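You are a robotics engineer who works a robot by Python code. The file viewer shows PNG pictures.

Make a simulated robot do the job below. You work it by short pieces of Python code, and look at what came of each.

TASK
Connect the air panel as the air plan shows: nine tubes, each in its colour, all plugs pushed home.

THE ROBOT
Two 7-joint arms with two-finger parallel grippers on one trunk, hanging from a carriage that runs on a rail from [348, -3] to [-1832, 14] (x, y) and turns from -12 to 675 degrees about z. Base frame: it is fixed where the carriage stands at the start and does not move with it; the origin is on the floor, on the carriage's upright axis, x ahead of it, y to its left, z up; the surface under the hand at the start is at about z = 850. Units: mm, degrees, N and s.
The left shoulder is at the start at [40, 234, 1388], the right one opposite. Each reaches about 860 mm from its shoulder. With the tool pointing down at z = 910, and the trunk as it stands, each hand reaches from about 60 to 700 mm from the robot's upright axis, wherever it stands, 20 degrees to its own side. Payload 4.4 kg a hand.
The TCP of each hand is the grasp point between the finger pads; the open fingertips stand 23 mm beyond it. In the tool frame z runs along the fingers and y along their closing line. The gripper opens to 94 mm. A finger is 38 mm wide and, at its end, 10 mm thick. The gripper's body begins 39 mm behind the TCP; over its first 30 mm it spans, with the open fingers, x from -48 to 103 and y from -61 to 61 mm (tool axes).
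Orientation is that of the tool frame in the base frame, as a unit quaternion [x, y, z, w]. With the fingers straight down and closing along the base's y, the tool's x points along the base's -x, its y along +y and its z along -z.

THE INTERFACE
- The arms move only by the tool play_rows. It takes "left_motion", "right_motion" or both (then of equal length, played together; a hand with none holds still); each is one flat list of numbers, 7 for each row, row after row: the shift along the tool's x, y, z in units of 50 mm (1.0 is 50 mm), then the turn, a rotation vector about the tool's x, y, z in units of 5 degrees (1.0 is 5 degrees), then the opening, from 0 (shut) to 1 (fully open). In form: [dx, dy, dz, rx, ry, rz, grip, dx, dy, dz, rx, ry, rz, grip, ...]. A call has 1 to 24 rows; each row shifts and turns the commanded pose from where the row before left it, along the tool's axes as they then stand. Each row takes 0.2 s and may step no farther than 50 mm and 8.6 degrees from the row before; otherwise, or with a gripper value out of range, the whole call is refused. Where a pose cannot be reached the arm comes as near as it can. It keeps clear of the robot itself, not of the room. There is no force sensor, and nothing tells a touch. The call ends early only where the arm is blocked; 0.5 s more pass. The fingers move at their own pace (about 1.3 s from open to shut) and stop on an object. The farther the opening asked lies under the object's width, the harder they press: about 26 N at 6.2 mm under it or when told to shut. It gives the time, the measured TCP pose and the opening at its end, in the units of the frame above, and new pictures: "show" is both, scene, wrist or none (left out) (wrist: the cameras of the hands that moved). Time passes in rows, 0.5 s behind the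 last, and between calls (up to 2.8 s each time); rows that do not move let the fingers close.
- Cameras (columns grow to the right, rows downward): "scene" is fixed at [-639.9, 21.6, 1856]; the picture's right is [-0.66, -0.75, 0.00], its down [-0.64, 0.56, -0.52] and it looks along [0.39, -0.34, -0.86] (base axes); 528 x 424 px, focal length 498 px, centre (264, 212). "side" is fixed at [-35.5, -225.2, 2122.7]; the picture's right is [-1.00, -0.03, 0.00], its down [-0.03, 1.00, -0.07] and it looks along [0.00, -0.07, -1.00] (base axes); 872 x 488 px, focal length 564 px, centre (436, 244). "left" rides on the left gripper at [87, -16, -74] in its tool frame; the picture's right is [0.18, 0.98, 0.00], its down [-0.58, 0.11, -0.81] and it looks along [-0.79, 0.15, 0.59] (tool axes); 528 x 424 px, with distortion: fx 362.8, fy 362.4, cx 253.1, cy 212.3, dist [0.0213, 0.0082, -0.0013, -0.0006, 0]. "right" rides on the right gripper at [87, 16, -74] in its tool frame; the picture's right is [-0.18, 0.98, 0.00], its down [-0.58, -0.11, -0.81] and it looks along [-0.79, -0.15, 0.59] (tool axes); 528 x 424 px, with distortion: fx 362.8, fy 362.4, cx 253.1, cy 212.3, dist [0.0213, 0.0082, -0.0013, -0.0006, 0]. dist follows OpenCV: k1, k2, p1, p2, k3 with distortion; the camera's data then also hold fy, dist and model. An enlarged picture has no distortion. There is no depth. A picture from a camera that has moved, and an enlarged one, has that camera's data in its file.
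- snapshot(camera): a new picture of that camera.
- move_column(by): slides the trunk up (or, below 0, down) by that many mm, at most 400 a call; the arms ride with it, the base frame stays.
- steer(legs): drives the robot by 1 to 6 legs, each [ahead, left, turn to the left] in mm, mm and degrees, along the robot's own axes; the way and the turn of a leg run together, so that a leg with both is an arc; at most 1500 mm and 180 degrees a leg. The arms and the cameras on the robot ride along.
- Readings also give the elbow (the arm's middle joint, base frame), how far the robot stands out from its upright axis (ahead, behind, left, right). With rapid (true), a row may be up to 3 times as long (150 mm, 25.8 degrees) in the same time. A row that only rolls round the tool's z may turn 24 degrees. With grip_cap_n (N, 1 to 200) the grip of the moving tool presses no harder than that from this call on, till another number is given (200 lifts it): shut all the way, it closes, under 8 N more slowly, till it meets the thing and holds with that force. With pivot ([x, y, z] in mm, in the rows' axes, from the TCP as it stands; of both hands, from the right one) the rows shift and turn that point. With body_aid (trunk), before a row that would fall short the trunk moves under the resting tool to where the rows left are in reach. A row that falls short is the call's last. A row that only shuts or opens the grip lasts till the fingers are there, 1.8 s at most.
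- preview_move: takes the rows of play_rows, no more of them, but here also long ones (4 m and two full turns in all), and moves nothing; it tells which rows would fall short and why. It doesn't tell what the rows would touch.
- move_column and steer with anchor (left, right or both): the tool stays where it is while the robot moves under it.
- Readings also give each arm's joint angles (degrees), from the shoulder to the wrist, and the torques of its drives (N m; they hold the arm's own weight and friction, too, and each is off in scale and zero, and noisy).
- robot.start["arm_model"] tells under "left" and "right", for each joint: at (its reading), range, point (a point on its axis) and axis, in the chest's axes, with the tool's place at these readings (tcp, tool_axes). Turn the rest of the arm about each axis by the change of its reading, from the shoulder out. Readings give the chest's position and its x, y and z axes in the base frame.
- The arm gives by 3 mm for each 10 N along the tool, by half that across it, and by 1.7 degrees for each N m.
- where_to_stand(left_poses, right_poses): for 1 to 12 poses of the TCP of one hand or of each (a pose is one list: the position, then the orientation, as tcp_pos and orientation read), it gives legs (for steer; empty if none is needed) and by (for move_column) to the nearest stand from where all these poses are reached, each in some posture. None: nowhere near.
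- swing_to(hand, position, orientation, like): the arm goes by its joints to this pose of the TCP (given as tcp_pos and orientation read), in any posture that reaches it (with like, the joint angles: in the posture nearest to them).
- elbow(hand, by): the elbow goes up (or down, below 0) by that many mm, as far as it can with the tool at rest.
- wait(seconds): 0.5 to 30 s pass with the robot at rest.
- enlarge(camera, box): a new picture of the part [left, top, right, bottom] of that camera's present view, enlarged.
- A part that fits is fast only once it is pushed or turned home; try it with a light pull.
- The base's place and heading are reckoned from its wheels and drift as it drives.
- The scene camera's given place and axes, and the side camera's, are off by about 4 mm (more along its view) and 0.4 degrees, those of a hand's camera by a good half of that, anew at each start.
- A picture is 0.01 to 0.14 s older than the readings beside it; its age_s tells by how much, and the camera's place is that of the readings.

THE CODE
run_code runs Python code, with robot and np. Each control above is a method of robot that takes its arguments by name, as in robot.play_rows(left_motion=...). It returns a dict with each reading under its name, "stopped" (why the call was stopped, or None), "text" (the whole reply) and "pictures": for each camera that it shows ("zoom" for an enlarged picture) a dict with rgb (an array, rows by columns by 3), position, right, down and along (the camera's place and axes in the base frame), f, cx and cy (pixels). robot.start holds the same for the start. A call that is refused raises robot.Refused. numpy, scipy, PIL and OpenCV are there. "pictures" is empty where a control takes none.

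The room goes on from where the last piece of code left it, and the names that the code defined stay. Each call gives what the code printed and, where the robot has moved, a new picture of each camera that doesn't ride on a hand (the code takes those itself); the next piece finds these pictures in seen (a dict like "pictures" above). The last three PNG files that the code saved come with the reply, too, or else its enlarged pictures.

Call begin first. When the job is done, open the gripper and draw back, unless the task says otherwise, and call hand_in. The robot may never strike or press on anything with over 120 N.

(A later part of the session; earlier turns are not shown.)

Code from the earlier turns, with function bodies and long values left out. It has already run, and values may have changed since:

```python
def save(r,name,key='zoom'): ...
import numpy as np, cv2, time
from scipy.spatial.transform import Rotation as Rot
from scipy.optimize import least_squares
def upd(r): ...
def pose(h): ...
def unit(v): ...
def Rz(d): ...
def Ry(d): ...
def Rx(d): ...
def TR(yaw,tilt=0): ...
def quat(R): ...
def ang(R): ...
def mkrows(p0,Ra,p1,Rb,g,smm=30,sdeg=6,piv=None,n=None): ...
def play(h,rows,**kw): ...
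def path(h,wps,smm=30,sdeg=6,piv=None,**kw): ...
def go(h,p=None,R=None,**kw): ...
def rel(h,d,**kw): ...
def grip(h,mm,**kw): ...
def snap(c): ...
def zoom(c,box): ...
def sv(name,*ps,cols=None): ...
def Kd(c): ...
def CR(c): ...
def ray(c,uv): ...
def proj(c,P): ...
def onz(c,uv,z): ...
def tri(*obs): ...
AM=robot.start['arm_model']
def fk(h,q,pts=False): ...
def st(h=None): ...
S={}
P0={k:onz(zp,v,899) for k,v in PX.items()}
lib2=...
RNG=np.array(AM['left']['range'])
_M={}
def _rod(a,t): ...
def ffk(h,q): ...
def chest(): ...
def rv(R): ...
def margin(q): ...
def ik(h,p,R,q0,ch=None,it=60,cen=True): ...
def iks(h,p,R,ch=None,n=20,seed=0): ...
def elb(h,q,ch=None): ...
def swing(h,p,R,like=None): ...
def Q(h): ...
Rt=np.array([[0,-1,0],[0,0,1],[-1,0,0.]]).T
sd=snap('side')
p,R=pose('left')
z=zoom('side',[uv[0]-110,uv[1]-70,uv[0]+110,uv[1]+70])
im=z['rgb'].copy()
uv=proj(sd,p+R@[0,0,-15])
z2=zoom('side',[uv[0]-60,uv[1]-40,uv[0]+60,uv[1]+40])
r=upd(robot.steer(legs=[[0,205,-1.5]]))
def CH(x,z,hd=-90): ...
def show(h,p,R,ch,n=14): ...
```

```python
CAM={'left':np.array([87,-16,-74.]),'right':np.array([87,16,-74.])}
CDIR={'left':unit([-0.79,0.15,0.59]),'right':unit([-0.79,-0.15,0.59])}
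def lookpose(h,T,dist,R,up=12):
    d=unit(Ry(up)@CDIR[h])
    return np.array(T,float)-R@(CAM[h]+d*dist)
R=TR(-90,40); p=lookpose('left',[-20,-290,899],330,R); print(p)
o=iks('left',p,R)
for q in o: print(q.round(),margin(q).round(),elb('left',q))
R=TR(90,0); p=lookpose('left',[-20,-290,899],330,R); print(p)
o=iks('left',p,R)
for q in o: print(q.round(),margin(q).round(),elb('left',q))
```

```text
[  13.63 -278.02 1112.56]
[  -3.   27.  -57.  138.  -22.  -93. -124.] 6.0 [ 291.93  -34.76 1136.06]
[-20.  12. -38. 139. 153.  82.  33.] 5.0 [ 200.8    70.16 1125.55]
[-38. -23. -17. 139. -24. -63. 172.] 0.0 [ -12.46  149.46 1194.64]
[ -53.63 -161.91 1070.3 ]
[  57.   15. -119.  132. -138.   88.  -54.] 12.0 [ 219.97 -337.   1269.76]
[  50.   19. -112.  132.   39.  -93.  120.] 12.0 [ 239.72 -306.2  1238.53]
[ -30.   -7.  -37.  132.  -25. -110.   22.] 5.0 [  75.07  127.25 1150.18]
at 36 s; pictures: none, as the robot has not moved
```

```python
t0=time.time()
for cz in [1400,1480,1560]:
    print('chest',cz)
    for name,p,R in [('near pick',[0,-170,880],TR(90,61)),('near pick +200',[200,-170,880],TR(90,61)),('far pick',[0,-620,880],TR(-90,61)),('far pick+200',[200,-620,880],TR(-90,61)),
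        ('valve90',[0,-190,930],TR(90,-29)),('valve60',[0,-190,930],TR(60,-29)),('valve120',[0,-190,930],TR(120,-29)),('valve90 +150',[150,-190,930],TR(90,-29)),('valve90 -150',[-150,-190,930],TR(90,-29)),('cyl',[0,-370,930],TR(-90,-29)),('cyl+150',[150,-370,930],TR(-90,-29)),('cyl-150',[-150,-370,930],TR(-90,-29))]:
        o=iks('left',p,R,CH(0,cz),n=10)
        print('  ',name,[(q.round().astype(int).tolist(),int(margin(q))) for q in o[:3]])
print(time.time()-t0)
```

```text
chest 1400
   near pick [([44, 12, -108, 82, -73, 77, -114], 34)]
   near pick +200 [([44, 38, -108, 95, -79, 80, -126], 34)]
   far pick [([38, 1, -73, 48, -32, -45, -85], 23), ([29, -4, -48, 48, 134, 38, 81], 18)]
   far pick+200 [([28, 22, -54, 66, -29, -32, -98], 45), ([28, 22, -55, 66, 151, 33, 82], 13), ([16, -15, 20, 66, 12, -20, 145], 8)]
   valve90 [([0, 18, -78, 119, -24, -96, 75], 19), ([59, -3, -138, 119, -158, 97, -35], 5)]
   valve60 [([-15, 18, -59, 123, -19, -75, 30], 20), ([-43, -13, -28, 123, 161, 59, 163], 3)]
   valve120 [([-24, 0, -53, 114, -47, -92, 74], 22), ([-26, -2, -51, 114, 131, 90, -108], 20), ([57, -5, -133, 114, -143, 103, -11], 12)]
   valve90 +150 [([8, 44, -85, 132, -18, -86, 88], 12), ([-29, 29, -42, 132, -23, -73, 52], 12)]
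   valve90 -150 [([2, -5, -81, 97, -27, -97, 76], 17), ([51, -17, -126, 97, -152, 96, -47], 5)]
   cyl [([59, 12, -101, 81, 90, -78, -111], 35), ([61, 12, -105, 81, -88, 75, 69], 34)]
   cyl+150 [([61, 32, -105, 92, -90, 75, 60], 39), ([59, 32, -102, 92, 88, -77, -120], 37)]
   cyl-150 [([55, -11, -97, 55, 88, -82, -113], 12), ([56, -11, -99, 55, -89, 80, 67], 11)]
chest 1480
   near pick [([37, 6, -108, 62, -75, 79, -126], 28), ([26, 7, -88, 62, 87, -90, 55], 24)]
   near pick +200 [([38, 31, -108, 77, -79, 79, -136], 35)]
   far pick []
   far pick+200 [([31, 12, -58, 38, -60, -22, -65], 35), ([28, 11, -49, 38, 115, 19, 111], 33), ([23, 2, -15, 38, -84, -8, -83], 24)]
   valve90 [([6, 18, -85, 105, -22, -85, 87], 29), ([52, -3, -141, 105, -164, 89, -36], 0)]
   valve60 [([-15, 17, -58, 109, -20, -62, 34], 35), ([-39, -12, -23, 109, 164, 47, 164], 0)]
   valve120 [([-22, 0, -50, 100, 135, 81, -97], 23), ([-26, -4, -44, 100, -50, -76, 78], 18), ([48, -3, -134, 100, -152, 96, -17], 11)]
   valve90 +150 [([9, 41, -89, 117, -20, -76, 94], 27), ([-29, 25, -40, 117, -25, -60, 55], 27)]
   valve90 -150 [([6, -5, -86, 83, -23, -86, 87], 18), ([43, -17, -131, 83, -158, 87, -49], 5)]
   cyl [([49, 8, -98, 65, 83, -77, -121], 30), ([53, 7, -104, 65, -91, 73, 59], 30)]
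   cyl+150 [([53, 27, -104, 78, -93, 71, 53], 42), ([51, 27, -99, 78, 84, -74, -128], 40)]
   cyl-150 [([45, -20, -91, 29, 79, -79, -130], 2), ([47, -20, -97, 29, -94, 77, 50], 2)]
chest 1560
   near pick [([28, -11, -111, 20, -71, 82, -150], 12), ([16, -14, -34, 20, 31, -95, 25], 8)]
   near pick +200 [([28, 20, -99, 50, -85, 82, -150], 21), ([3, -14, 25, 50, -30, -109, -10], 6)]
   far pick []
   far pick+200 []
   valve90 [([7, 15, -88, 88, -23, -74, 94], 38), ([-11, 10, -62, 88, -35, -64, 75], 33)]
   valve60 [([-15, 13, -55, 92, -23, -48, 37], 36)]
   valve120 [([-17, 0, -50, 83, 135, 72, -87], 22), ([-17, 0, -50, 83, -45, -72, 93], 22), ([40, -4, -135, 83, -158, 86, -21], 6)]
   valve90 +150 [([-28, 18, -35, 100, -28, -47, 54], 37)]
   valve90 -150 [([7, -8, -87, 65, -24, -73, 94], 14), ([35, -19, -135, 65, -162, 75, -50], 2)]
   cyl [([41, -1, -93, 41, 79, -73, -136], 21), ([45, -2, -105, 41, -89, 68, 45], 20)]
   cyl+150 [([47, 19, -105, 58, -91, 66, 42], 41), ([43, 19, -96, 58, 81, -71, -139], 33), ([16, -21, 27, 58, 147, 95, -10], 1)]
   cyl-150 []
9.592252016067505
at 36 s; pictures: none, as the robot has not moved
```

```python
R=TR(90,10); p=lookpose('left',[-30,-290,899],330,R); print(p)
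q,e=ik('left',p,R,[6,18,-85,105,-22,-85,87]); print(q,e,elb('left',q))
swing('left',p,R,q); st()
v1=snap('left'); im=v1['rgb'].copy()
for k in P0:
    u=proj(v1,P0[k]); cv2.circle(im,(int(u[0]),int(u[1])),2,(255,0,0),-1)
sv('a.png',im)
```

```text
[ -63.63 -193.6  1089.94]
[  58.5    18.69 -109.49  128.57   57.51  -83.61  114.78] 7.571592717179904e-07 [ 239.42 -340.03 1282.33]
left [ -62.1 -193.5 1090.5] x [0.   0.98 0.18] z [ 0.    0.18 -0.98] gap 94.1 q [56.4, 19.4, -107.4, 128.7, 57.2, -85.6, 113.5] elb [244.6, -332.5, 1272.8]
right [-486.1 -331.5 1260.6] x [-0.01  1.    0.  ] z [-0.  0. -1.] gap 94.1 q [16.2, 86.2, -25.6, 133.3, -99.1, 85.8, -135.0] elb [-698.5, -81.8, 1453.8]
base [-89.1, -2.0, -89.8] chest [-90.0, 0.8, 1480.9] out [421.0, 94.0, 405.0, 680.0] t 40.3
at 40 s; pictures: scene, side, a.png
```

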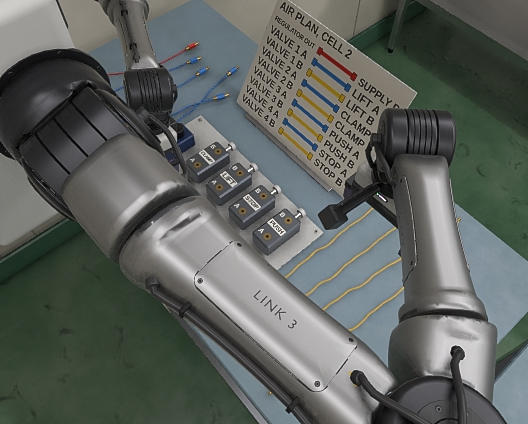

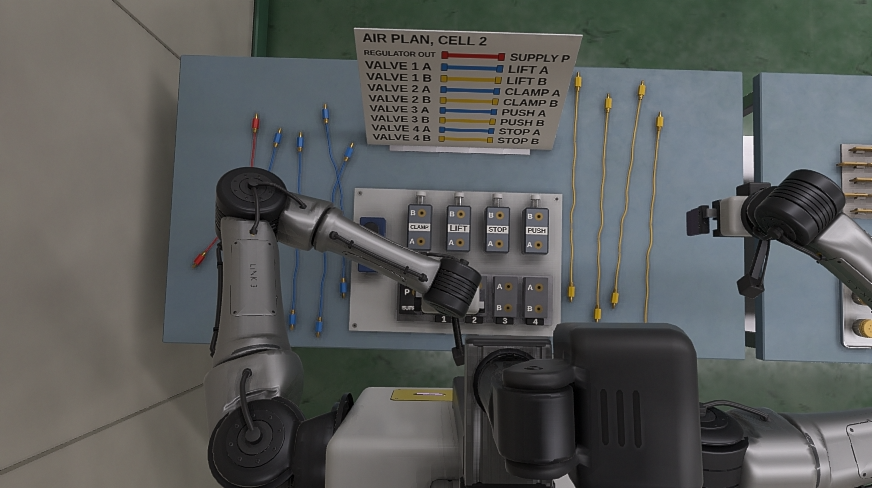

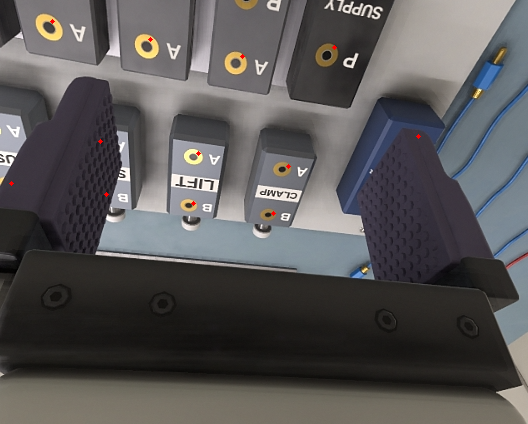

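```python
def zat(c,cam,P,w=88):
    uv=proj(cam,P); h=w*424/528 if c!='side' else w*488/872
    W,H=(528,424) if c!='side' else (872,488)
    x0=np.clip(uv[0]-w/2,0,W-w); y0=np.clip(uv[1]-h/2,0,H-h)
    return zoom(c,[x0,y0,x0+w,y0+h])
zs=[zat('left',v1,P0[k]) for k in ['1A','P','LIFTA','CLAMPB']]
print({k:v for k,v in zs[0].items() if k!='rgb'})
sv('a.png',*zs)
```

```text
{'position': array([ -79.7, -121.2, 1177.9]), 'right': array([0.98, 0.18, 0.03]), 'down': array([ 0.11, -0.72,  0.69]), 'along': array([ 0.15, -0.67, -0.72]), 'f': 2186.3, 'cx': 330.2, 'cy': 1145.5, 'age_s': 0.024}
at 40 s; pictures: a.png
```

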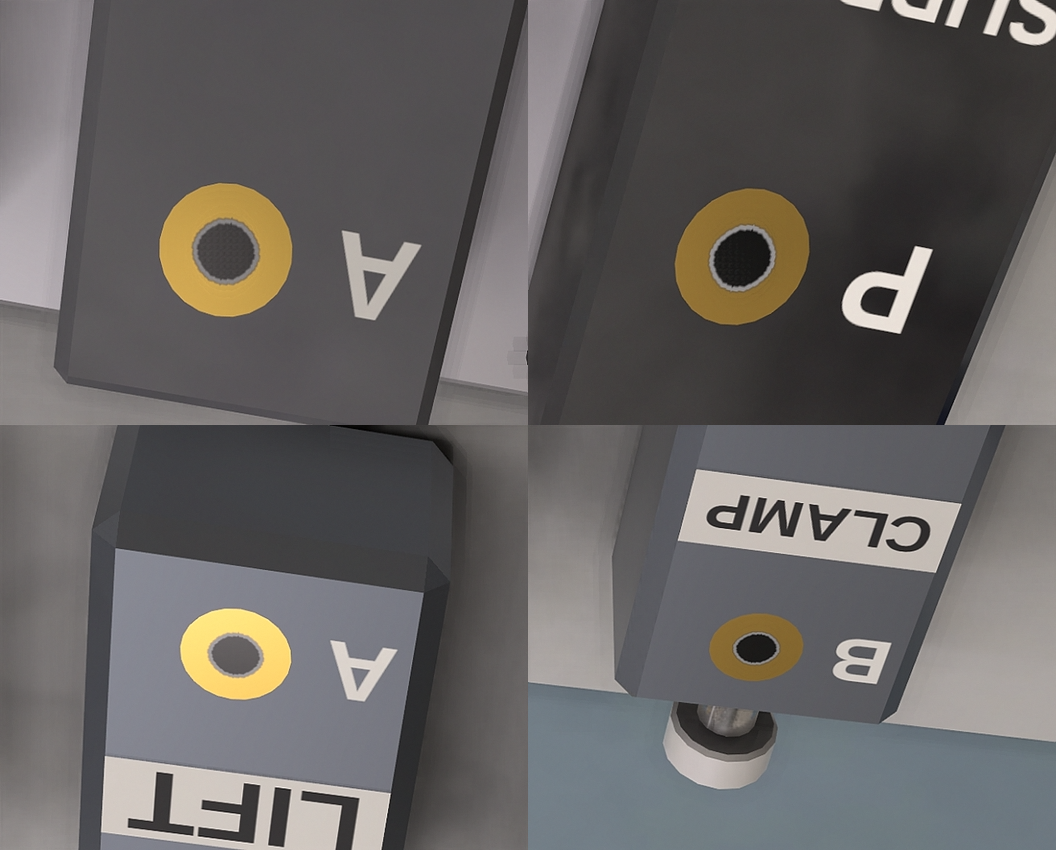

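```python
lib3 = r'''
def brass(rgb):
    f=cv2.GaussianBlur(rgb,(0,0),0.8).astype(float)
    r,g,b=f[...,0],f[...,1],f[...,2]
    return ((r+g)/2-b)/((r+g)/2+12)*(g>0.55*r)*(r>0.9*g)
def rays(c,uv):
    K,d=Kd(c); n=cv2.undistortPoints(np.array(uv,float).reshape(-1,1,2),K,d)[:,0]
    D=np.c_[n,np.ones(len(n))]@CR(c).T
    return D/np.linalg.norm(D,axis=1)[:,None]
def onzs(c,uv,z):
    D=rays(c,uv);o=np.array(c['position']); return o+D*((z-o[2])/D[:,2])[:,None]
def circfit(X):
    A=np.c_[2*X,np.ones(len(X))];s=np.linalg.lstsq(A,(X**2).sum(1),rcond=None)[0]
    return s[:2],np.sqrt(max(s[2]+s[0]**2+s[1]**2,0))
def ring(c,P,rad=8.5,maxoff=14,tol=0.25):
    """returns centre on plane z=P[2], radius, arc fraction, edge pixels"""
    from scipy.ndimage import map_coordinates
    B=brass(c['rgb']);m=(B>0.27).astype(np.uint8)
    m=cv2.morphologyEx(m,cv2.MORPH_OPEN,np.ones((3,3),np.uint8))
    cs=cv2.findContours(m,cv2.RETR_EXTERNAL,cv2.CHAIN_APPROX_NONE)[0]
    cs=[k[:,0] for k in cs if len(k)>30]
    if not cs: return None
    uv=np.vstack(cs).astype(float);H,W=m.shape
    uv=uv[(uv[:,0]>2)&(uv[:,0]<W-3)&(uv[:,1]>2)&(uv[:,1]<H-3)]
    if len(uv)<30: return None
    X=onzs(c,uv,P[2])[:,:2];k=np.linalg.norm(X-P[:2],axis=1)<maxoff+rad+2;X=X[k];uv=uv[k]
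    if len(X)<30: return None
    rs=np.random.RandomState(0);best=(0,None)
    for i in range(700):
        cc,r=circfit(X[rs.choice(len(X),3,replace=False)])
        if abs(r-rad)>0.7 or np.linalg.norm(cc-P[:2])>maxoff: continue
        d=X-cc;k=np.abs(np.linalg.norm(d,axis=1)-r)<tol
        n=len(set((np.arctan2(d[k,1],d[k,0])/np.pi*36).round().astype(int)%72))
        if n>best[0]:best=(n,k)
    if best[0]<22: return None
    cc,r=circfit(X[best[1]])
    # sub-pixel edge along radial lines
    f=c['rgb'].astype(float);Y=(f[...,0]+f[...,1])/2-f[...,2];E=[]
    d=X[best[1]]-cc;ok=set((np.arctan2(d[:,1],d[:,0])/np.pi*36).round().astype(int)%72)
    t=np.linspace(-0.9,0.9,37)
    for j in ok:
        a=j*np.pi/36;L=np.c_[cc[0]+(r+t)*np.cos(a),cc[1]+(r+t)*np.sin(a),np.full(len(t),P[2])]
        u=proj(c,L);v=map_coordinates(Y,[u[:,1],u[:,0]],order=1,mode='nearest')
        hi,lo=v[:6].mean(),v[-6:].mean()
        if hi-lo<12: continue
        s=np.clip((v-lo)/(hi-lo),-0.2,1.2).mean();E.append(np.r_[cc+(r+(s-0.5)*1.85)*np.array([np.cos(a),np.sin(a)]),P[2]])
    if len(E)<18: return None
    E=np.array(E)
    for it in range(3):
        cc,r=circfit(E[:,:2]);e=np.abs(np.linalg.norm(E[:,:2]-cc,axis=1)-r);E=E[e<max(0.1,2.5*np.median(e)*1.5)]
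    cc,r=circfit(E[:,:2])
    return dict(c=np.r_[cc,P[2]],r=r,arc=len(E)/72,uv=proj(c,np.r_[cc,P[2]]),edge=proj(c,E))
def zat(c,cam,P,w=88):
    uv=proj(cam,P); h=w*424/528 if c!='side' else w*488/872
    W,H=(528,424) if c!='side' else (872,488)
    x0=np.clip(uv[0]-w/2,0,W-w); y0=np.clip(uv[1]-h/2,0,H-h)
    return zoom(c,[x0,y0,x0+w,y0+h])
'''
open('lib3.py','w').write(lib3); exec(lib3)
OBS=[]
def survey(h,PP,verbose=True):
    v=snap(h);out=[]
    for k in PP:
        if (PP[k]-v['position'])@v['along']<50: continue
        uv=proj(v,PP[k])
        if not(15<uv[0]<513 and 12<uv[1]<250): continue
        z=zat(h,v,PP[k]); o=ring(z,PP[k])
        if o and o['arc']>0.7:
            z={a:b for a,b in z.items() if a!='rgb'}
            OBS.append((h,k,pose(h),z,o)); out.append(k)
            if verbose: print('  ',k,o['c']-PP[k],round(o['r'],2),round(o['arc'],2))
    return v
survey('left',P0)
vs=[]
for T,dist,R in [([40,-250,899],280,TR(90,15)),([-170,-270,899],330,TR(80,15)),([-100,-300,899],300,TR(45,5)),([-20,-280,899],280,TR(0,10))]:
    p=lookpose('left',T,dist,R,up=5); go('left',p,R); st('left'); vs.append(survey('left',P0))
sv('a.png',*vs)
```

```text
P [-4.27 -6.3   0.  ] 8.4 1.0
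   1A [-4.17 -5.55  0.  ] 8.39 1.0
   2A [-3.06 -5.13  0.  ] 8.38 1.0
   3A [-2.67 -4.07  0.  ] 8.39 1.0
   CLAMPA [-5.56 -4.25  0.  ] 8.37 1.0
   CLAMPB [-5.84 -3.31  0.  ] 8.36 1.0
   LIFTA [-4.4  -3.89  0.  ] 8.39 1.0
   LIFTB [-5.12 -2.91  0.  ] 8.36 1.0
off target left [-3.69  0.02 -2.21] 0.3
left [  10.2 -163.1 1034.3] x [0.   0.97 0.25] z [ 0.    0.25 -0.97] gap 94.1 q [51.9, 31.5, -114.6, 128.8, 50.3, -76.7, 106.2] elb [317.8, -291.3, 1265.2]
   REG [-4.89 -6.89  0.  ] 8.42 1.0
   P [-3.57 -7.05  0.  ] 8.42 1.0
   1B [-2.67 -6.57  0.  ] 8.41 1.0
   2A [-2.46 -6.16  0.  ] 8.41 0.92
   CLAMPA [-4.49 -5.39  0.  ] 8.4 1.0
off target left [ 1.83 -1.99  5.85] 0.3
left [-181.5 -153.9 1083.7] x [0.16 0.95 0.26] z [ 0.05  0.26 -0.97] gap 94.1 q [51.9, -1.0, -106.0, 112.9, 63.8, -88.3, 108.3] elb [113.3, -324.4, 1243.2]
   P [-5.18 -7.68  0.  ] 8.46 1.0
   1A [-5.61 -7.14  0.  ] 8.44 1.0
   1B [-4.69 -7.06  0.  ] 8.45 1.0
   2A [-4.97 -6.81  0.  ] 8.44 1.0
   2B [-4.96 -6.82  0.  ] 8.45 1.0
   3A [-5.   -5.84  0.  ] 8.46 1.0
   3B [-4.49 -5.79  0.  ] 8.44 1.0
   4A [-4.27 -5.51  0.  ] 8.43 1.0
   4B [-3.93 -5.54  0.  ] 8.44 1.0
   LIFTA [-5.9  -6.25  0.  ] 8.44 1.0
   STOPA [-5.42 -5.19  0.  ] 8.44 1.0
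   PUSHA [-4.86 -4.9   0.  ] 8.42 1.0
off target left [-0.97  0.25 -3.24] 0.5
left [ -34.6 -192.2 1030.5] x [0.71 0.7  0.08] z [ 0.05  0.06 -1.  ] gap 94.1 q [61.7, 16.8, -124.2, 124.7, 47.1, -76.8, 75.9] elb [232.3, -349.3, 1293.4]
   1A [-7.01 -6.29  0.  ] 8.44 1.0
   1B [-6.09 -6.32  0.  ] 8.41 1.0
   2A [-6.02 -5.87  0.  ] 8.42 1.0
   2B [-6.02 -6.01  0.  ] 8.4 0.78
   LIFTA [-7.13 -4.95  0.  ] 8.4 1.0
   LIFTB [-7.76 -4.3   0.  ] 8.41 1.0
   STOPA [-6.15 -3.71  0.  ] 8.37 1.0
left [  79.  -252.9 1030.2] x [ 0.98 -0.    0.18] z [ 0.18  0.   -0.98] gap 94.1 q [67.6, 33.1, -127.0, 126.1, 45.4, -76.5, 18.3] elb [331.2, -328.6, 1338.5]
   P [-8.42 -5.67  0.  ] 8.42 1.0
   1A [-8.28 -4.92  0.  ] 8.41 1.0
   1B [-7.31 -5.03  0.  ] 8.4 1.0
   CLAMPA [-9.78 -4.07  0.  ] 8.4 1.0
   LIFTA [-8.69 -3.59  0.  ] 8.4 1.0
   LIFTB [-9.4  -2.99  0.  ] 8.36 1.0
at 48 s; pictures: scene, side, a.png
```

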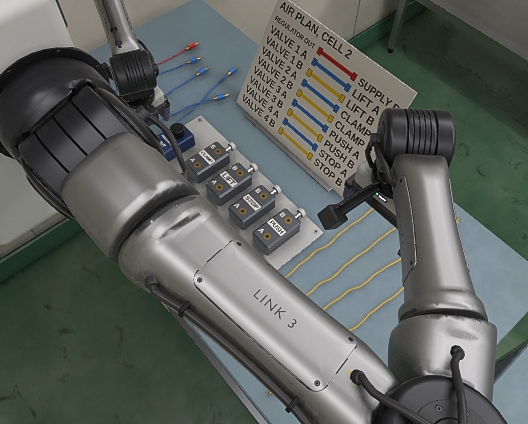

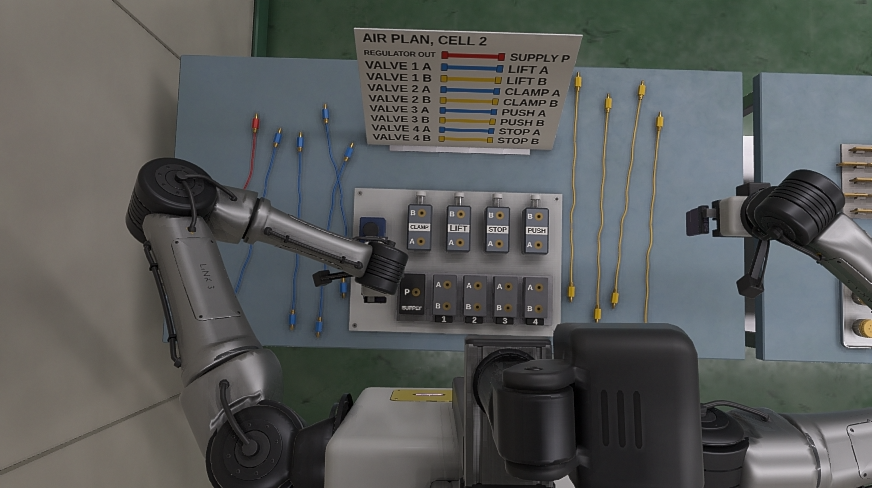

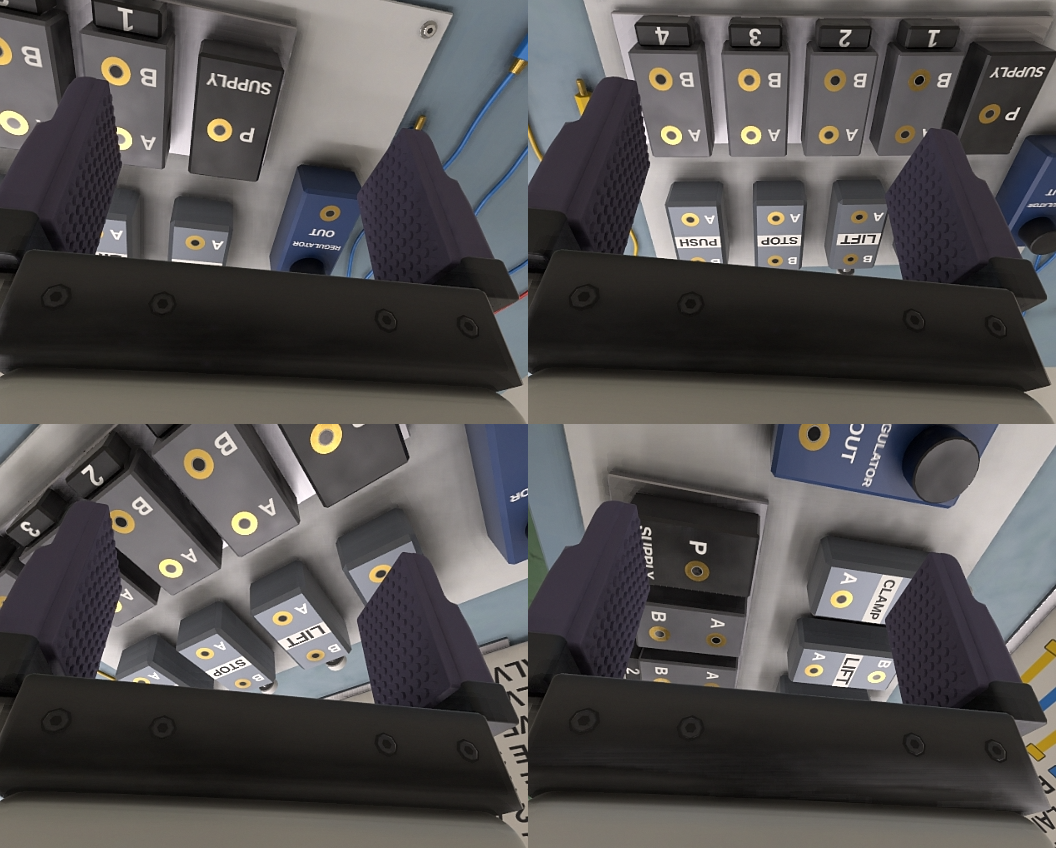

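```python
p0=pose('left')[0]; upd(robot.wait(seconds=1.0)); print('settle',pose('left')[0]-p0)
for T,dist,R in [([0,-300,899],260,TR(-45,10))]:
    p=lookpose('left',T,dist,R,up=5); go('left',p,R); st('left')
    p0=pose('left')[0]; upd(robot.wait(seconds=1.0)); print('settle',pose('left')[0]-p0)
    vs=[survey('left',P0)]
go('left',[200,-280,1100],TR(45,0)); st('left')
p0=pose('left')[0]; upd(robot.wait(seconds=1.0)); print('settle',pose('left')[0]-p0)
R=TR(100,12); p=lookpose('right',[-170,-280,899],310,R,up=5)
q,e=ik('right',p,R,[56,19,-107,128,57,-85,113]); print(q,e)
swing('right',p,R,q); st('right')
vs.append(survey('right',P0))
for T,dist,R in [([-20,-270,899],320,TR(100,15)),([-130,-300,899],300,TR(135,5)),([-180,-300,899],280,TR(180,10)),([-200,-330,899],260,TR(225,10))]:
    p=lookpose('right',T,dist,R,up=5); go('right',p,R); st('right')
    p0=pose('right')[0]; upd(robot.wait(seconds=1.0)); print('settle',pose('right')[0]-p0)
    vs.append(survey('right',P0))
sv('a.png',*vs,cols=3)
```

```text
settle [-0.2  0.3  1.3]
off target left [ 0.25 -2.82 -2.69] 0.3
left [  77.6 -347.5 1010.2] x [ 0.7  -0.69  0.18] z [ 0.12 -0.13 -0.98] gap 94.1 q [70.4, 32.6, -125.4, 114.2, 43.9, -67.1, -33.9] elb [326.7, -339.8, 1357.5]
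settle [ 0.   0.2 -0.1]
   P [-6.21 -4.7   0.  ] 8.36 1.0
   CLAMPA [-7.6  -2.37  0.  ] 8.39 1.0
   CLAMPB [-8.01 -1.63  0.  ] 8.38 1.0
   LIFTA [-6.41 -2.12  0.  ] 8.42 1.0
left [ 199.4 -278.9 1101.2] x [0.71 0.71 0.  ] z [-0.  0. -1.] gap 94.1 q [63.5, 67.7, -107.9, 134.6, 50.9, -69.2, 30.3] elb [483.1, -182.6, 1399.2]
settle [ 0.   0.  -0.2]
[  50.7    25.87 -110.93  130.08   50.38  -84.97  102.19] 0.0771816461065295
right [-159.5 -165.1 1055.9] x [-0.17  0.96  0.21] z [-0.03  0.2  -0.98] gap 94.1 q [48.3, 26.8, -108.4, 130.2, 49.7, -86.9, 100.6] elb [-462.5, -297.6, 1244.3]
   P [-3.43 -9.26  0.  ] 8.46 1.0
   1B [-2.9  -8.58  0.  ] 8.42 1.0
   2A [-2.98 -8.17  0.  ] 8.43 1.0
   2B [-3.   -8.29  0.  ] 8.42 1.0
   3A [-2.73 -7.01  0.  ] 8.42 1.0
   3B [-2.23 -7.22  0.  ] 8.4 1.0
   4A [-1.59 -6.65  0.  ] 8.4 1.0
   4B [-1.3  -6.89  0.  ] 8.38 1.0
   LIFTA [-4.01 -7.23  0.  ] 8.4 1.0
   STOPA [-3.22 -5.98  0.  ] 8.39 1.0
   PUSHA [-2.13 -5.38  0.  ] 8.34 0.79
right [  -7.3 -156.4 1067.4] x [-0.17  0.95  0.26] z [-0.04  0.26 -0.97] gap 94.1 q [46.1, 2.5, -102.6, 112.5, 59.0, -91.7, 104.5] elb [-308.9, -308.2, 1216.2]
settle [-0.1 -0.1  0. ]
   P [-2.19 -7.14  0.  ] 8.42 1.0
   1A [-1.97 -6.53  0.  ] 8.41 1.0
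   1B [-1.21 -6.8   0.  ] 8.4 1.0
   2B [-0.89 -6.56  0.  ] 8.37 1.0
   3A [-0.11 -5.29  0.  ] 8.38 1.0
   CLAMPA [-2.92 -5.19  0.  ] 8.38 1.0
   LIFTA [-1.79 -4.82  0.  ] 8.35 1.0
right [-196.3 -193.8 1035.7] x [-0.71  0.7   0.09] z [-0.06  0.06 -1.  ] gap 94.1 q [58.0, 28.5, -120.9, 129.8, 42.5, -79.9, 69.6] elb [-477.7, -324.3, 1286.1]
settle [0.5 0.  0.1]
   1A [-1.51 -5.78  0.  ] 8.4 1.0
   2A [-0.67 -5.64  0.  ] 8.39 1.0
   2B [-0.71 -5.8   0.  ] 8.4 1.0
   3A [-0.52 -4.78  0.  ] 8.4 1.0
   CLAMPA [-2.67 -4.33  0.  ] 8.37 1.0
   LIFTA [-1.84 -4.24  0.  ] 8.37 1.0
   LIFTB [-2.61 -3.12  0.  ] 8.33 1.0
   STOPA [-0.99 -3.32  0.  ] 8.36 1.0
   STOPB [-1.26 -2.19  0.  ] 8.33 1.0
   PUSHA [ 0.06 -3.15  0.  ] 8.35 1.0
right [-278.2 -273.5 1029.2] x [-0.98  0.    0.17] z [-0.17  0.   -0.98] gap 94.1 q [67.6, 38.0, -125.2, 124.9, 45.9, -74.6, 13.6] elb [-532.7, -324.5, 1347.1]
settle [0.4 0.5 0.1]
   2A [ 1.71 -4.05  0.  ] 8.44 1.0
   3A [ 1.55 -3.37  0.  ] 8.43 1.0
   4A [ 2.1  -3.31  0.  ] 8.45 1.0
   4B [ 2.42 -3.08  0.  ] 8.47 1.0
   STOPA [ 1.01 -2.71  0.  ] 8.42 1.0
   STOPB [ 0.63 -2.2   0.  ] 8.4 0.72
   PUSHA [ 1.54 -2.84  0.  ] 8.41 1.0
   PUSHB [ 1.61 -2.26  0.  ] 8.4 1.0
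right [-279.6 -375.7 1013. ] x [-0.7  -0.7   0.18] z [-0.13 -0.12 -0.98] gap 94.1 q [72.9, 35.4, -126.1, 111.7, 46.9, -63.9, -38.3] elb [-518.5, -343.2, 1369.5]
settle [0.1 0.  0. ]
   3A [-1.62 -0.27  0.  ] 8.44 1.0
   STOPA [-2.16 -0.16  0.  ] 8.43 1.0
   STOPB [-2.46  0.06  0.  ] 8.42 1.0
   PUSHA [-1.57 -0.02  0.  ] 8.45 1.0
   PUSHB [-1.49  0.06  0.  ] 8.44 1.0
at 75 s; pictures: scene, side, a.png
```

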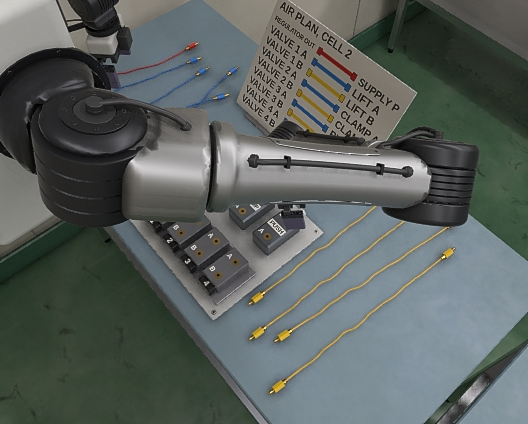

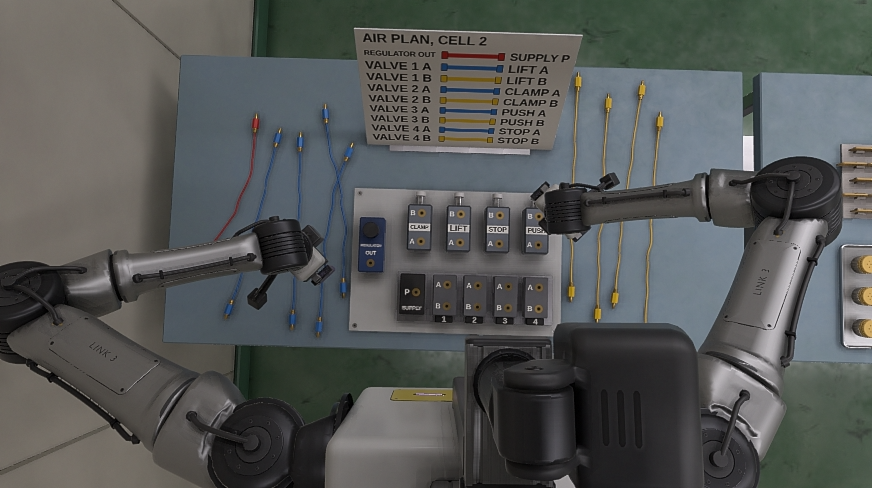

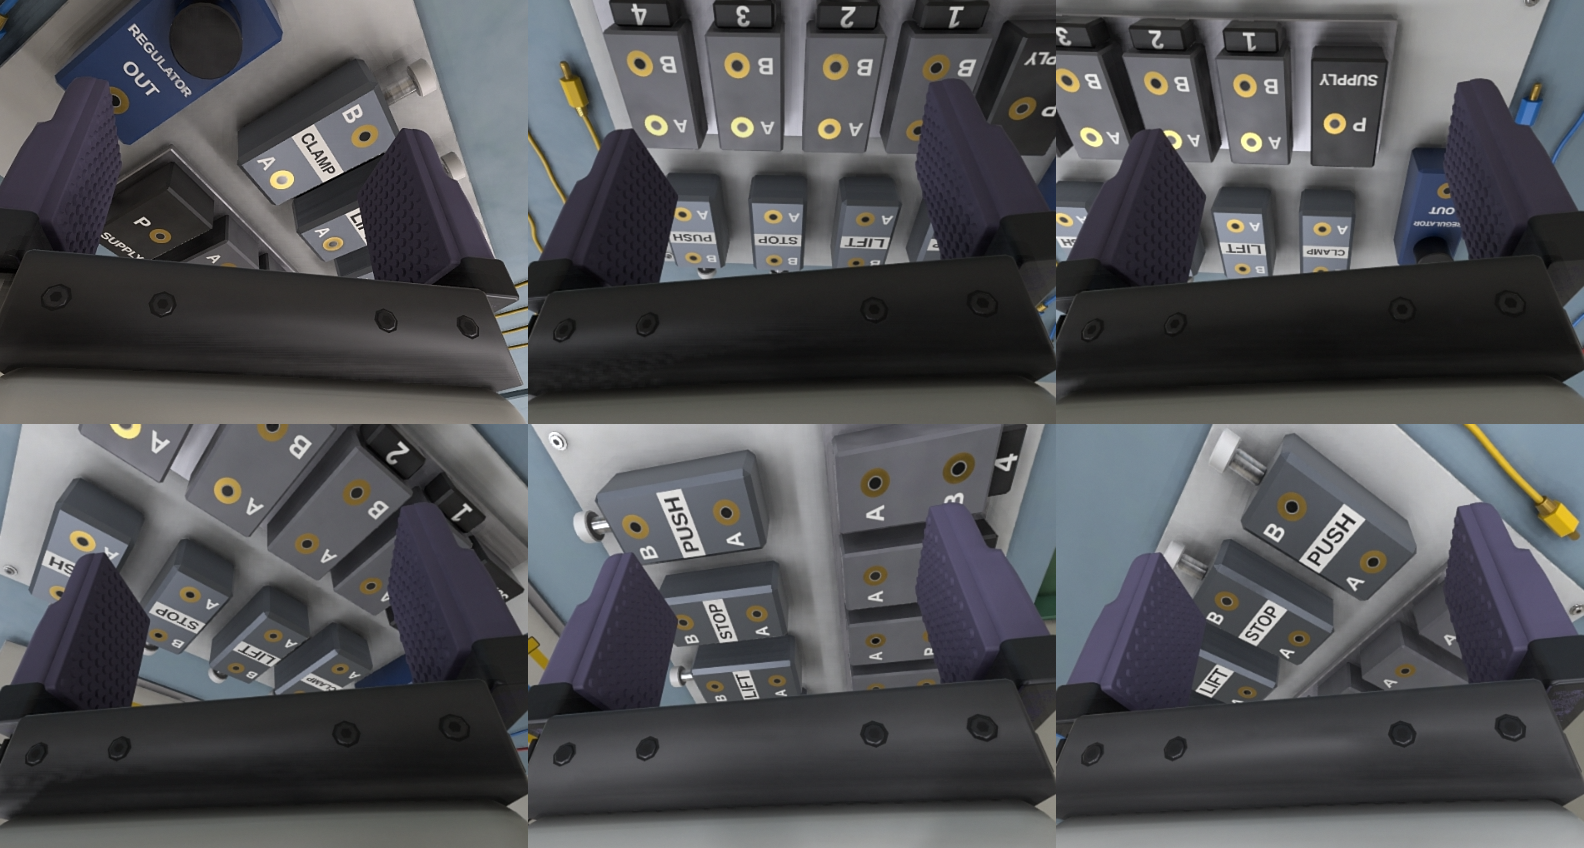

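```python
keys=list(P0)
views=[];vid=[]
for h,k,ps,z,o in OBS:
    t=(h,tuple(np.round(z['position'],0)))
    j=[i for i,v in enumerate(views) if v[0]==h and np.linalg.norm(np.array(v[1])-z['position'])<4]
    if not j: views.append((h,z['position'])); j=[len(views)-1]
    vid.append(j[0])
print(len(views),len(OBS))
pre=[]
for (h,k,ps,z,o),j in zip(OBS,vid):
    e=o['edge'][::4]; n=np.c_[(e[:,0]-z['cx'])/z['f'],(e[:,1]-z['cy'])/z['f'],np.ones(len(e))]
    pre.append((h,keys.index(k),j,np.array(z['position']),CR(z),n,ps))
def unpack(x):
    return x[:54].reshape(18,3),x[54],{'left':x[55:61],'right':x[61:67]},x[67:].reshape(-1,6)
def res(x):
    P,rad,he,pv=unpack(x);out=[]
    HR={h:Rot.from_rotvec(np.radians(he[h][3:])).as_matrix() for h in he};VR=Rot.from_rotvec(np.radians(pv[:,3:])).as_matrix()
    for h,ki,j,o,C,n,ps in pre:
        C2=VR[j]@C@HR[h];o2=o+C@he[h][:3]+pv[j,:3];D=n@C2.T
        X=o2+D*((P[ki,2]-o2[2])/D[:,2])[:,None]
        out.append((np.linalg.norm(X[:,:2]-P[ki,:2],axis=1)-rad)/0.08)
    out+= [pv[:,:3].ravel()/0.5,pv[:,3:].ravel()/0.12]+[he[h][:3]/2 for h in he]+[he[h][3:]/0.25 for h in he]
    out.append((P[2:10,2]-P[2:10,2].mean())/0.1);out.append((P[10:,2]-P[10:,2].mean())/0.1)
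    return np.concatenate(out)
x0=np.r_[np.array([P0[k]+[-3,-5,0] for k in keys]).ravel(),8.4,np.zeros(12+6*len(views))]
s=least_squares(res,x0,loss='soft_l1',max_nfev=30)
P,rad,he,pv=unpack(s.x)
print(np.std(s.fun),rad,he); print(pv)
for k,p in zip(keys,P): print(k,p)
cov=np.linalg.inv(s.jac.T@s.jac);print(np.sqrt(np.diag(cov))[[2,5,8,32]],np.sqrt(np.diag(cov))[54:67])
```

```text
11 83
0.6968849496081054 8.439684106277756 {'left': array([-0.03, -1.48, -2.38, -0.07,  0.25, -0.28]), 'right': array([-1.12, -1.92, -2.08, -0.12, -0.05, -0.27])}
[[-0.15 -0.65  0.3  -0.21 -0.02  0.07]
 [-0.28 -0.32 -0.22 -0.03  0.03 -0.07]
 [ 0.89 -1.26 -1.39 -0.01 -0.02 -0.02]
 [ 0.99 -0.03 -0.19 -0.13 -0.09  0.05]
 [ 2.31  1.19  0.95 -0.05 -0.23  0.17]
 [ 1.78 -0.76  1.    0.18 -0.25 -0.01]
 [ 0.72  0.63  0.23 -0.02 -0.06  0.16]
 [-0.27  0.37  0.29 -0.12 -0.05  0.04]
 [-0.65 -0.18 -0.07 -0.17 -0.13  0.06]
 [-1.04  0.23 -0.12 -0.14  0.17 -0.09]
 [ 0.2  -0.95 -0.13 -0.21  0.05 -0.06]]
REG [ 103.81 -272.08  898.82]
P [   3.36 -211.22  899.29]
1A [ -63.54 -229.04  899.02]
1B [ -63.38 -183.06  899.03]
2A [-129.45 -228.79  898.87]
2B [-129.27 -182.88  898.8 ]
3A [-195.29 -228.51  898.83]
3B [-195.17 -182.56  898.9 ]
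4A [-261.14 -228.15  898.89]
4B [-260.96 -182.26  898.97]
CLAMPA [  -4.06 -321.02  899.32]
CLAMPB [  -4.16 -383.16  899.16]
LIFTA [ -88.81 -320.76  899.06]
LIFTB [ -89.04 -382.78  899.03]
STOPA [-173.67 -320.49  898.8 ]
STOPB [-173.87 -382.49  898.79]
PUSHA [-258.52 -320.03  898.75]
PUSHB [-258.89 -382.04  898.95]
[2.23 2.16 2.16 2.16] [0.03 0.75 1.54 1.71 0.08 0.12 0.13 0.78 1.57 1.73 0.08 0.13 0.14]
at 75 s; pictures: none, as the robot has not moved
```

```python
PORT={k:np.r_[p[:2],899.] for k,p in zip(keys,P)}
HE0=he
go('right',[-430,-330,1050],TR(200,10))
def tcam(h,c):
    """camera record expressed in the tool frame (nominal mount)"""
    o=dict(c); o['position']=CAM[h].astype(float); M=CM[h]; o['right'],o['down'],o['along']=M[:,0],M[:,1],M[:,2]; return o
CM={}
for h in ['left','right']:
    v=snap(h);p,R=pose(h); print(R.T@(v['position']-p)); print(np.round(R.T@CR(v),4).tolist())
acc={'left':[], 'right':[]};accp={'left':[], 'right':[]}
for h,k,ps,z,o in OBS: acc[h].append(ps[1].T@CR(z)); accp[h].append(ps[1].T@(z['position']-ps[0]))
for h in acc:
    U,_,Vt=np.linalg.svd(np.mean(acc[h],0)); CM[h]=U@Vt; print(h,np.round(CM[h],4).tolist(),np.mean(accp[h],0),np.std(accp[h],0))
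FZ={}
def fshots(h,g):
    gp=grip(h,g); v=tcam(h,snap(h)); o=[]
    for sy in(-1,1):
        uv=proj(v,[0,sy*gp/2,23]); z=tcam(h,zoom(h,[uv[0]-75,uv[1]-65,uv[0]+75,uv[1]+55])); FZ[h,g,sy]=(gp,z)
        im=z['rgb'].copy()
        for x in(-19,19):
            u=proj(z,[x,sy*gp/2,23]); cv2.circle(im,(int(u[0]),int(u[1])),2,(255,0,0),-1)
        o.append(im)
    return o
sv('a.png',*(fshots('right',90)+fshots('right',14)))
sv('b.png',*(fshots('left',90)+fshots('left',14)))
```

```text
[ 86.4  -15.56 -74.86]
[[0.1852, -0.5821, -0.7917], [0.9827, 0.1092, 0.1495], [-0.0006, -0.8058, 0.5923]]
[ 86.75  16.14 -73.03]
[[-0.1859, -0.58, -0.7931], [0.9825, -0.1114, -0.149], [-0.002, -0.8069, 0.5907]]
left [[0.1851, -0.581, -0.7926], [0.9827, 0.1085, 0.15], [-0.0012, -0.8066, 0.5911]] [ 86.74 -16.9  -74.2 ] [0.44 0.94 0.59]
right [[-0.1845, -0.5817, -0.7922], [0.9828, -0.1093, -0.1487], [-0.0001, -0.806, 0.5919]] [ 85.63  16.24 -73.6 ] [0.65 1.16 0.67]
at 80 s; pictures: scene, side, a.png, b.png
```

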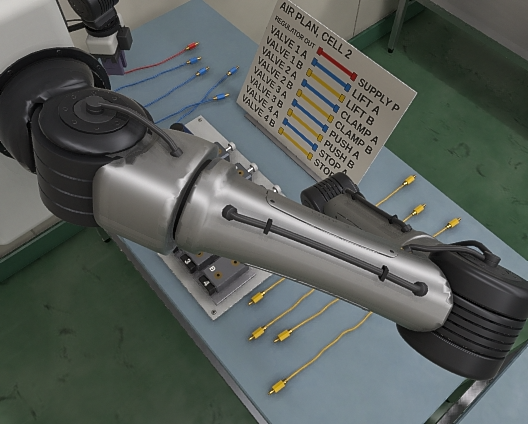

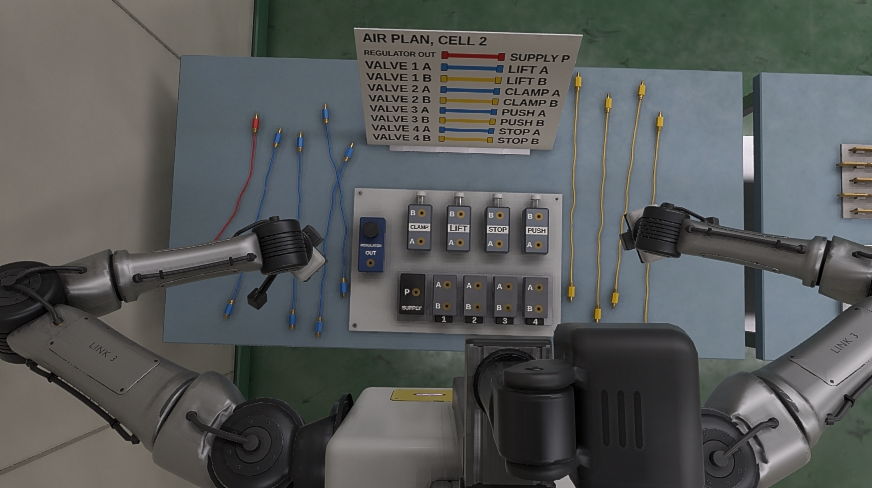

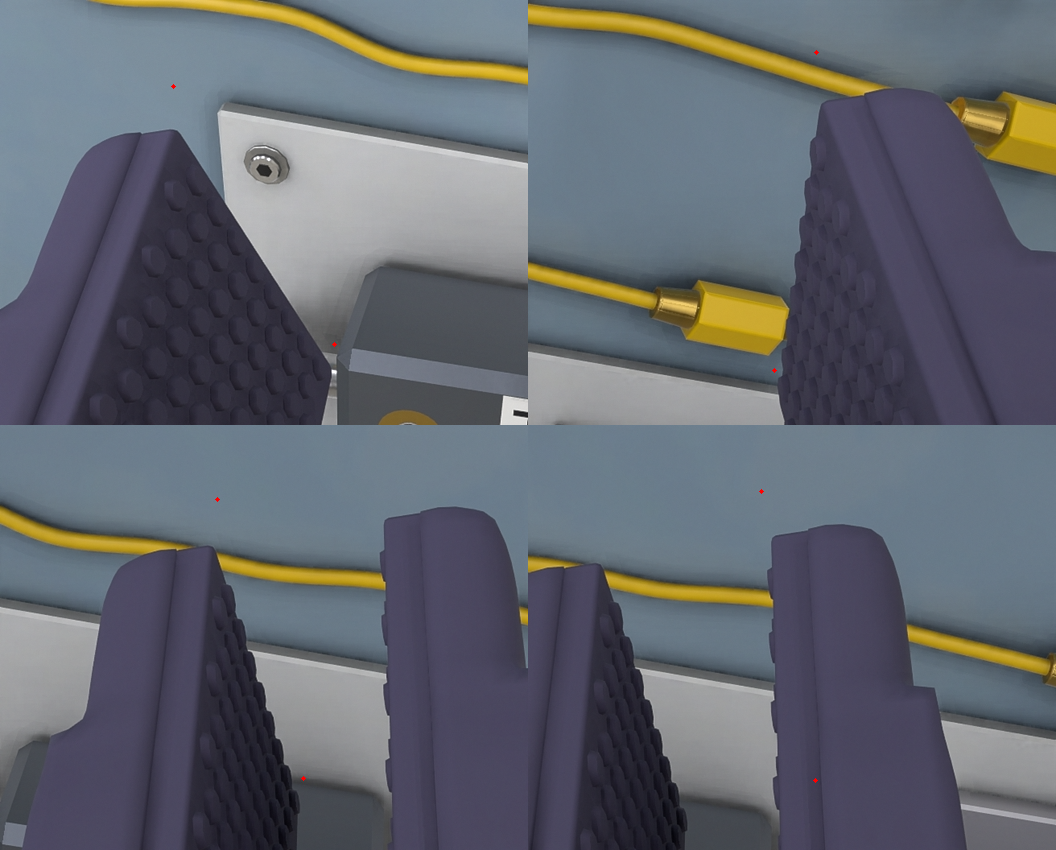

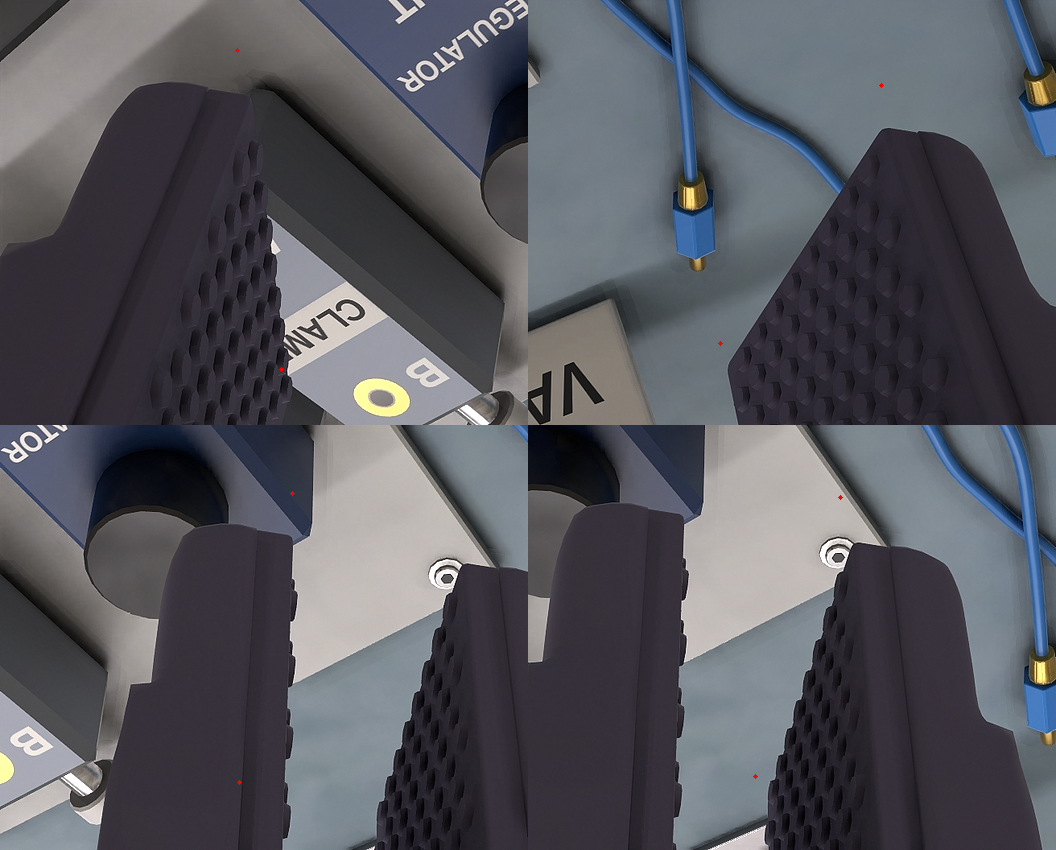

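```python
def solveD(h,obs):
    def f(x):
        return np.concatenate([proj(FZ[h,g,sy][1],[x[0],sy*(FZ[h,g,sy][0]/2+x[2])+x[3],x[1]])-np.array(uv) for g,sy,uv in obs])
    s=least_squares(f,[19,23,0,0]); print(h,s.x,s.fun); return s.x
xr=solveD('right',[(90,-1,(176,130)),(14,-1,(211,122)),(90,1,(294,102)),(14,1,(245,112))])
solveD('right',[(90,-1,(141,133)),(14,-1,(177,125)),(90,1,(336,96)),(14,1,(280,107))])
xl=solveD('left',[(90,-1,(249,97)),(14,-1,(292,113)),(90,1,(357,128)),(14,1,(326,119))])
solveD('left',[(90,-1,(208,89)),(14,-1,(256,106)),(90,1,(390,131)),(14,1,(361,122))])
for h,sy,uv,x in [('right',-1,(331,372),xr),('left',1,(201,366),xl)]:
    gp,z=FZ[h,90,sy];o,d=ray(z,uv);y=sy*(gp/2+x[2])+x[3];print(h,o+d*(y-o[1])/d[1])
for h in HE0: print(h,CM[h]@HE0[h][:3],CM[h]@HE0[h][3:])
```

```text
right [15.17 21.54  0.98 -0.5 ] [-0.74  1.03  0.75 -0.48 -0.78 -0.46  0.79 -0.01]
right [15.8  20.83  4.07 -0.43] [-0.04  2.54  0.55  0.97 -0.64 -1.95  0.19 -1.25]
left [14.98 22.26  0.87  1.44] [-0.22  1.6   0.04 -0.47  0.1  -0.42  0.1  -0.85]
left [15.23 22.18  4.15  1.43] [-0.25  1.2   0.22 -0.95 -0.07 -0.08  0.11 -0.26]
right [-22.02 -46.43  21.5 ]
left [-22.2   47.41  22.43]
left [ 2.74 -0.55 -0.21] [ 0.06 -0.09 -0.36]
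right [ 2.97 -0.58  0.32] [ 0.27 -0.07 -0.12]
at 80 s; pictures: none, as the robot has not moved
```

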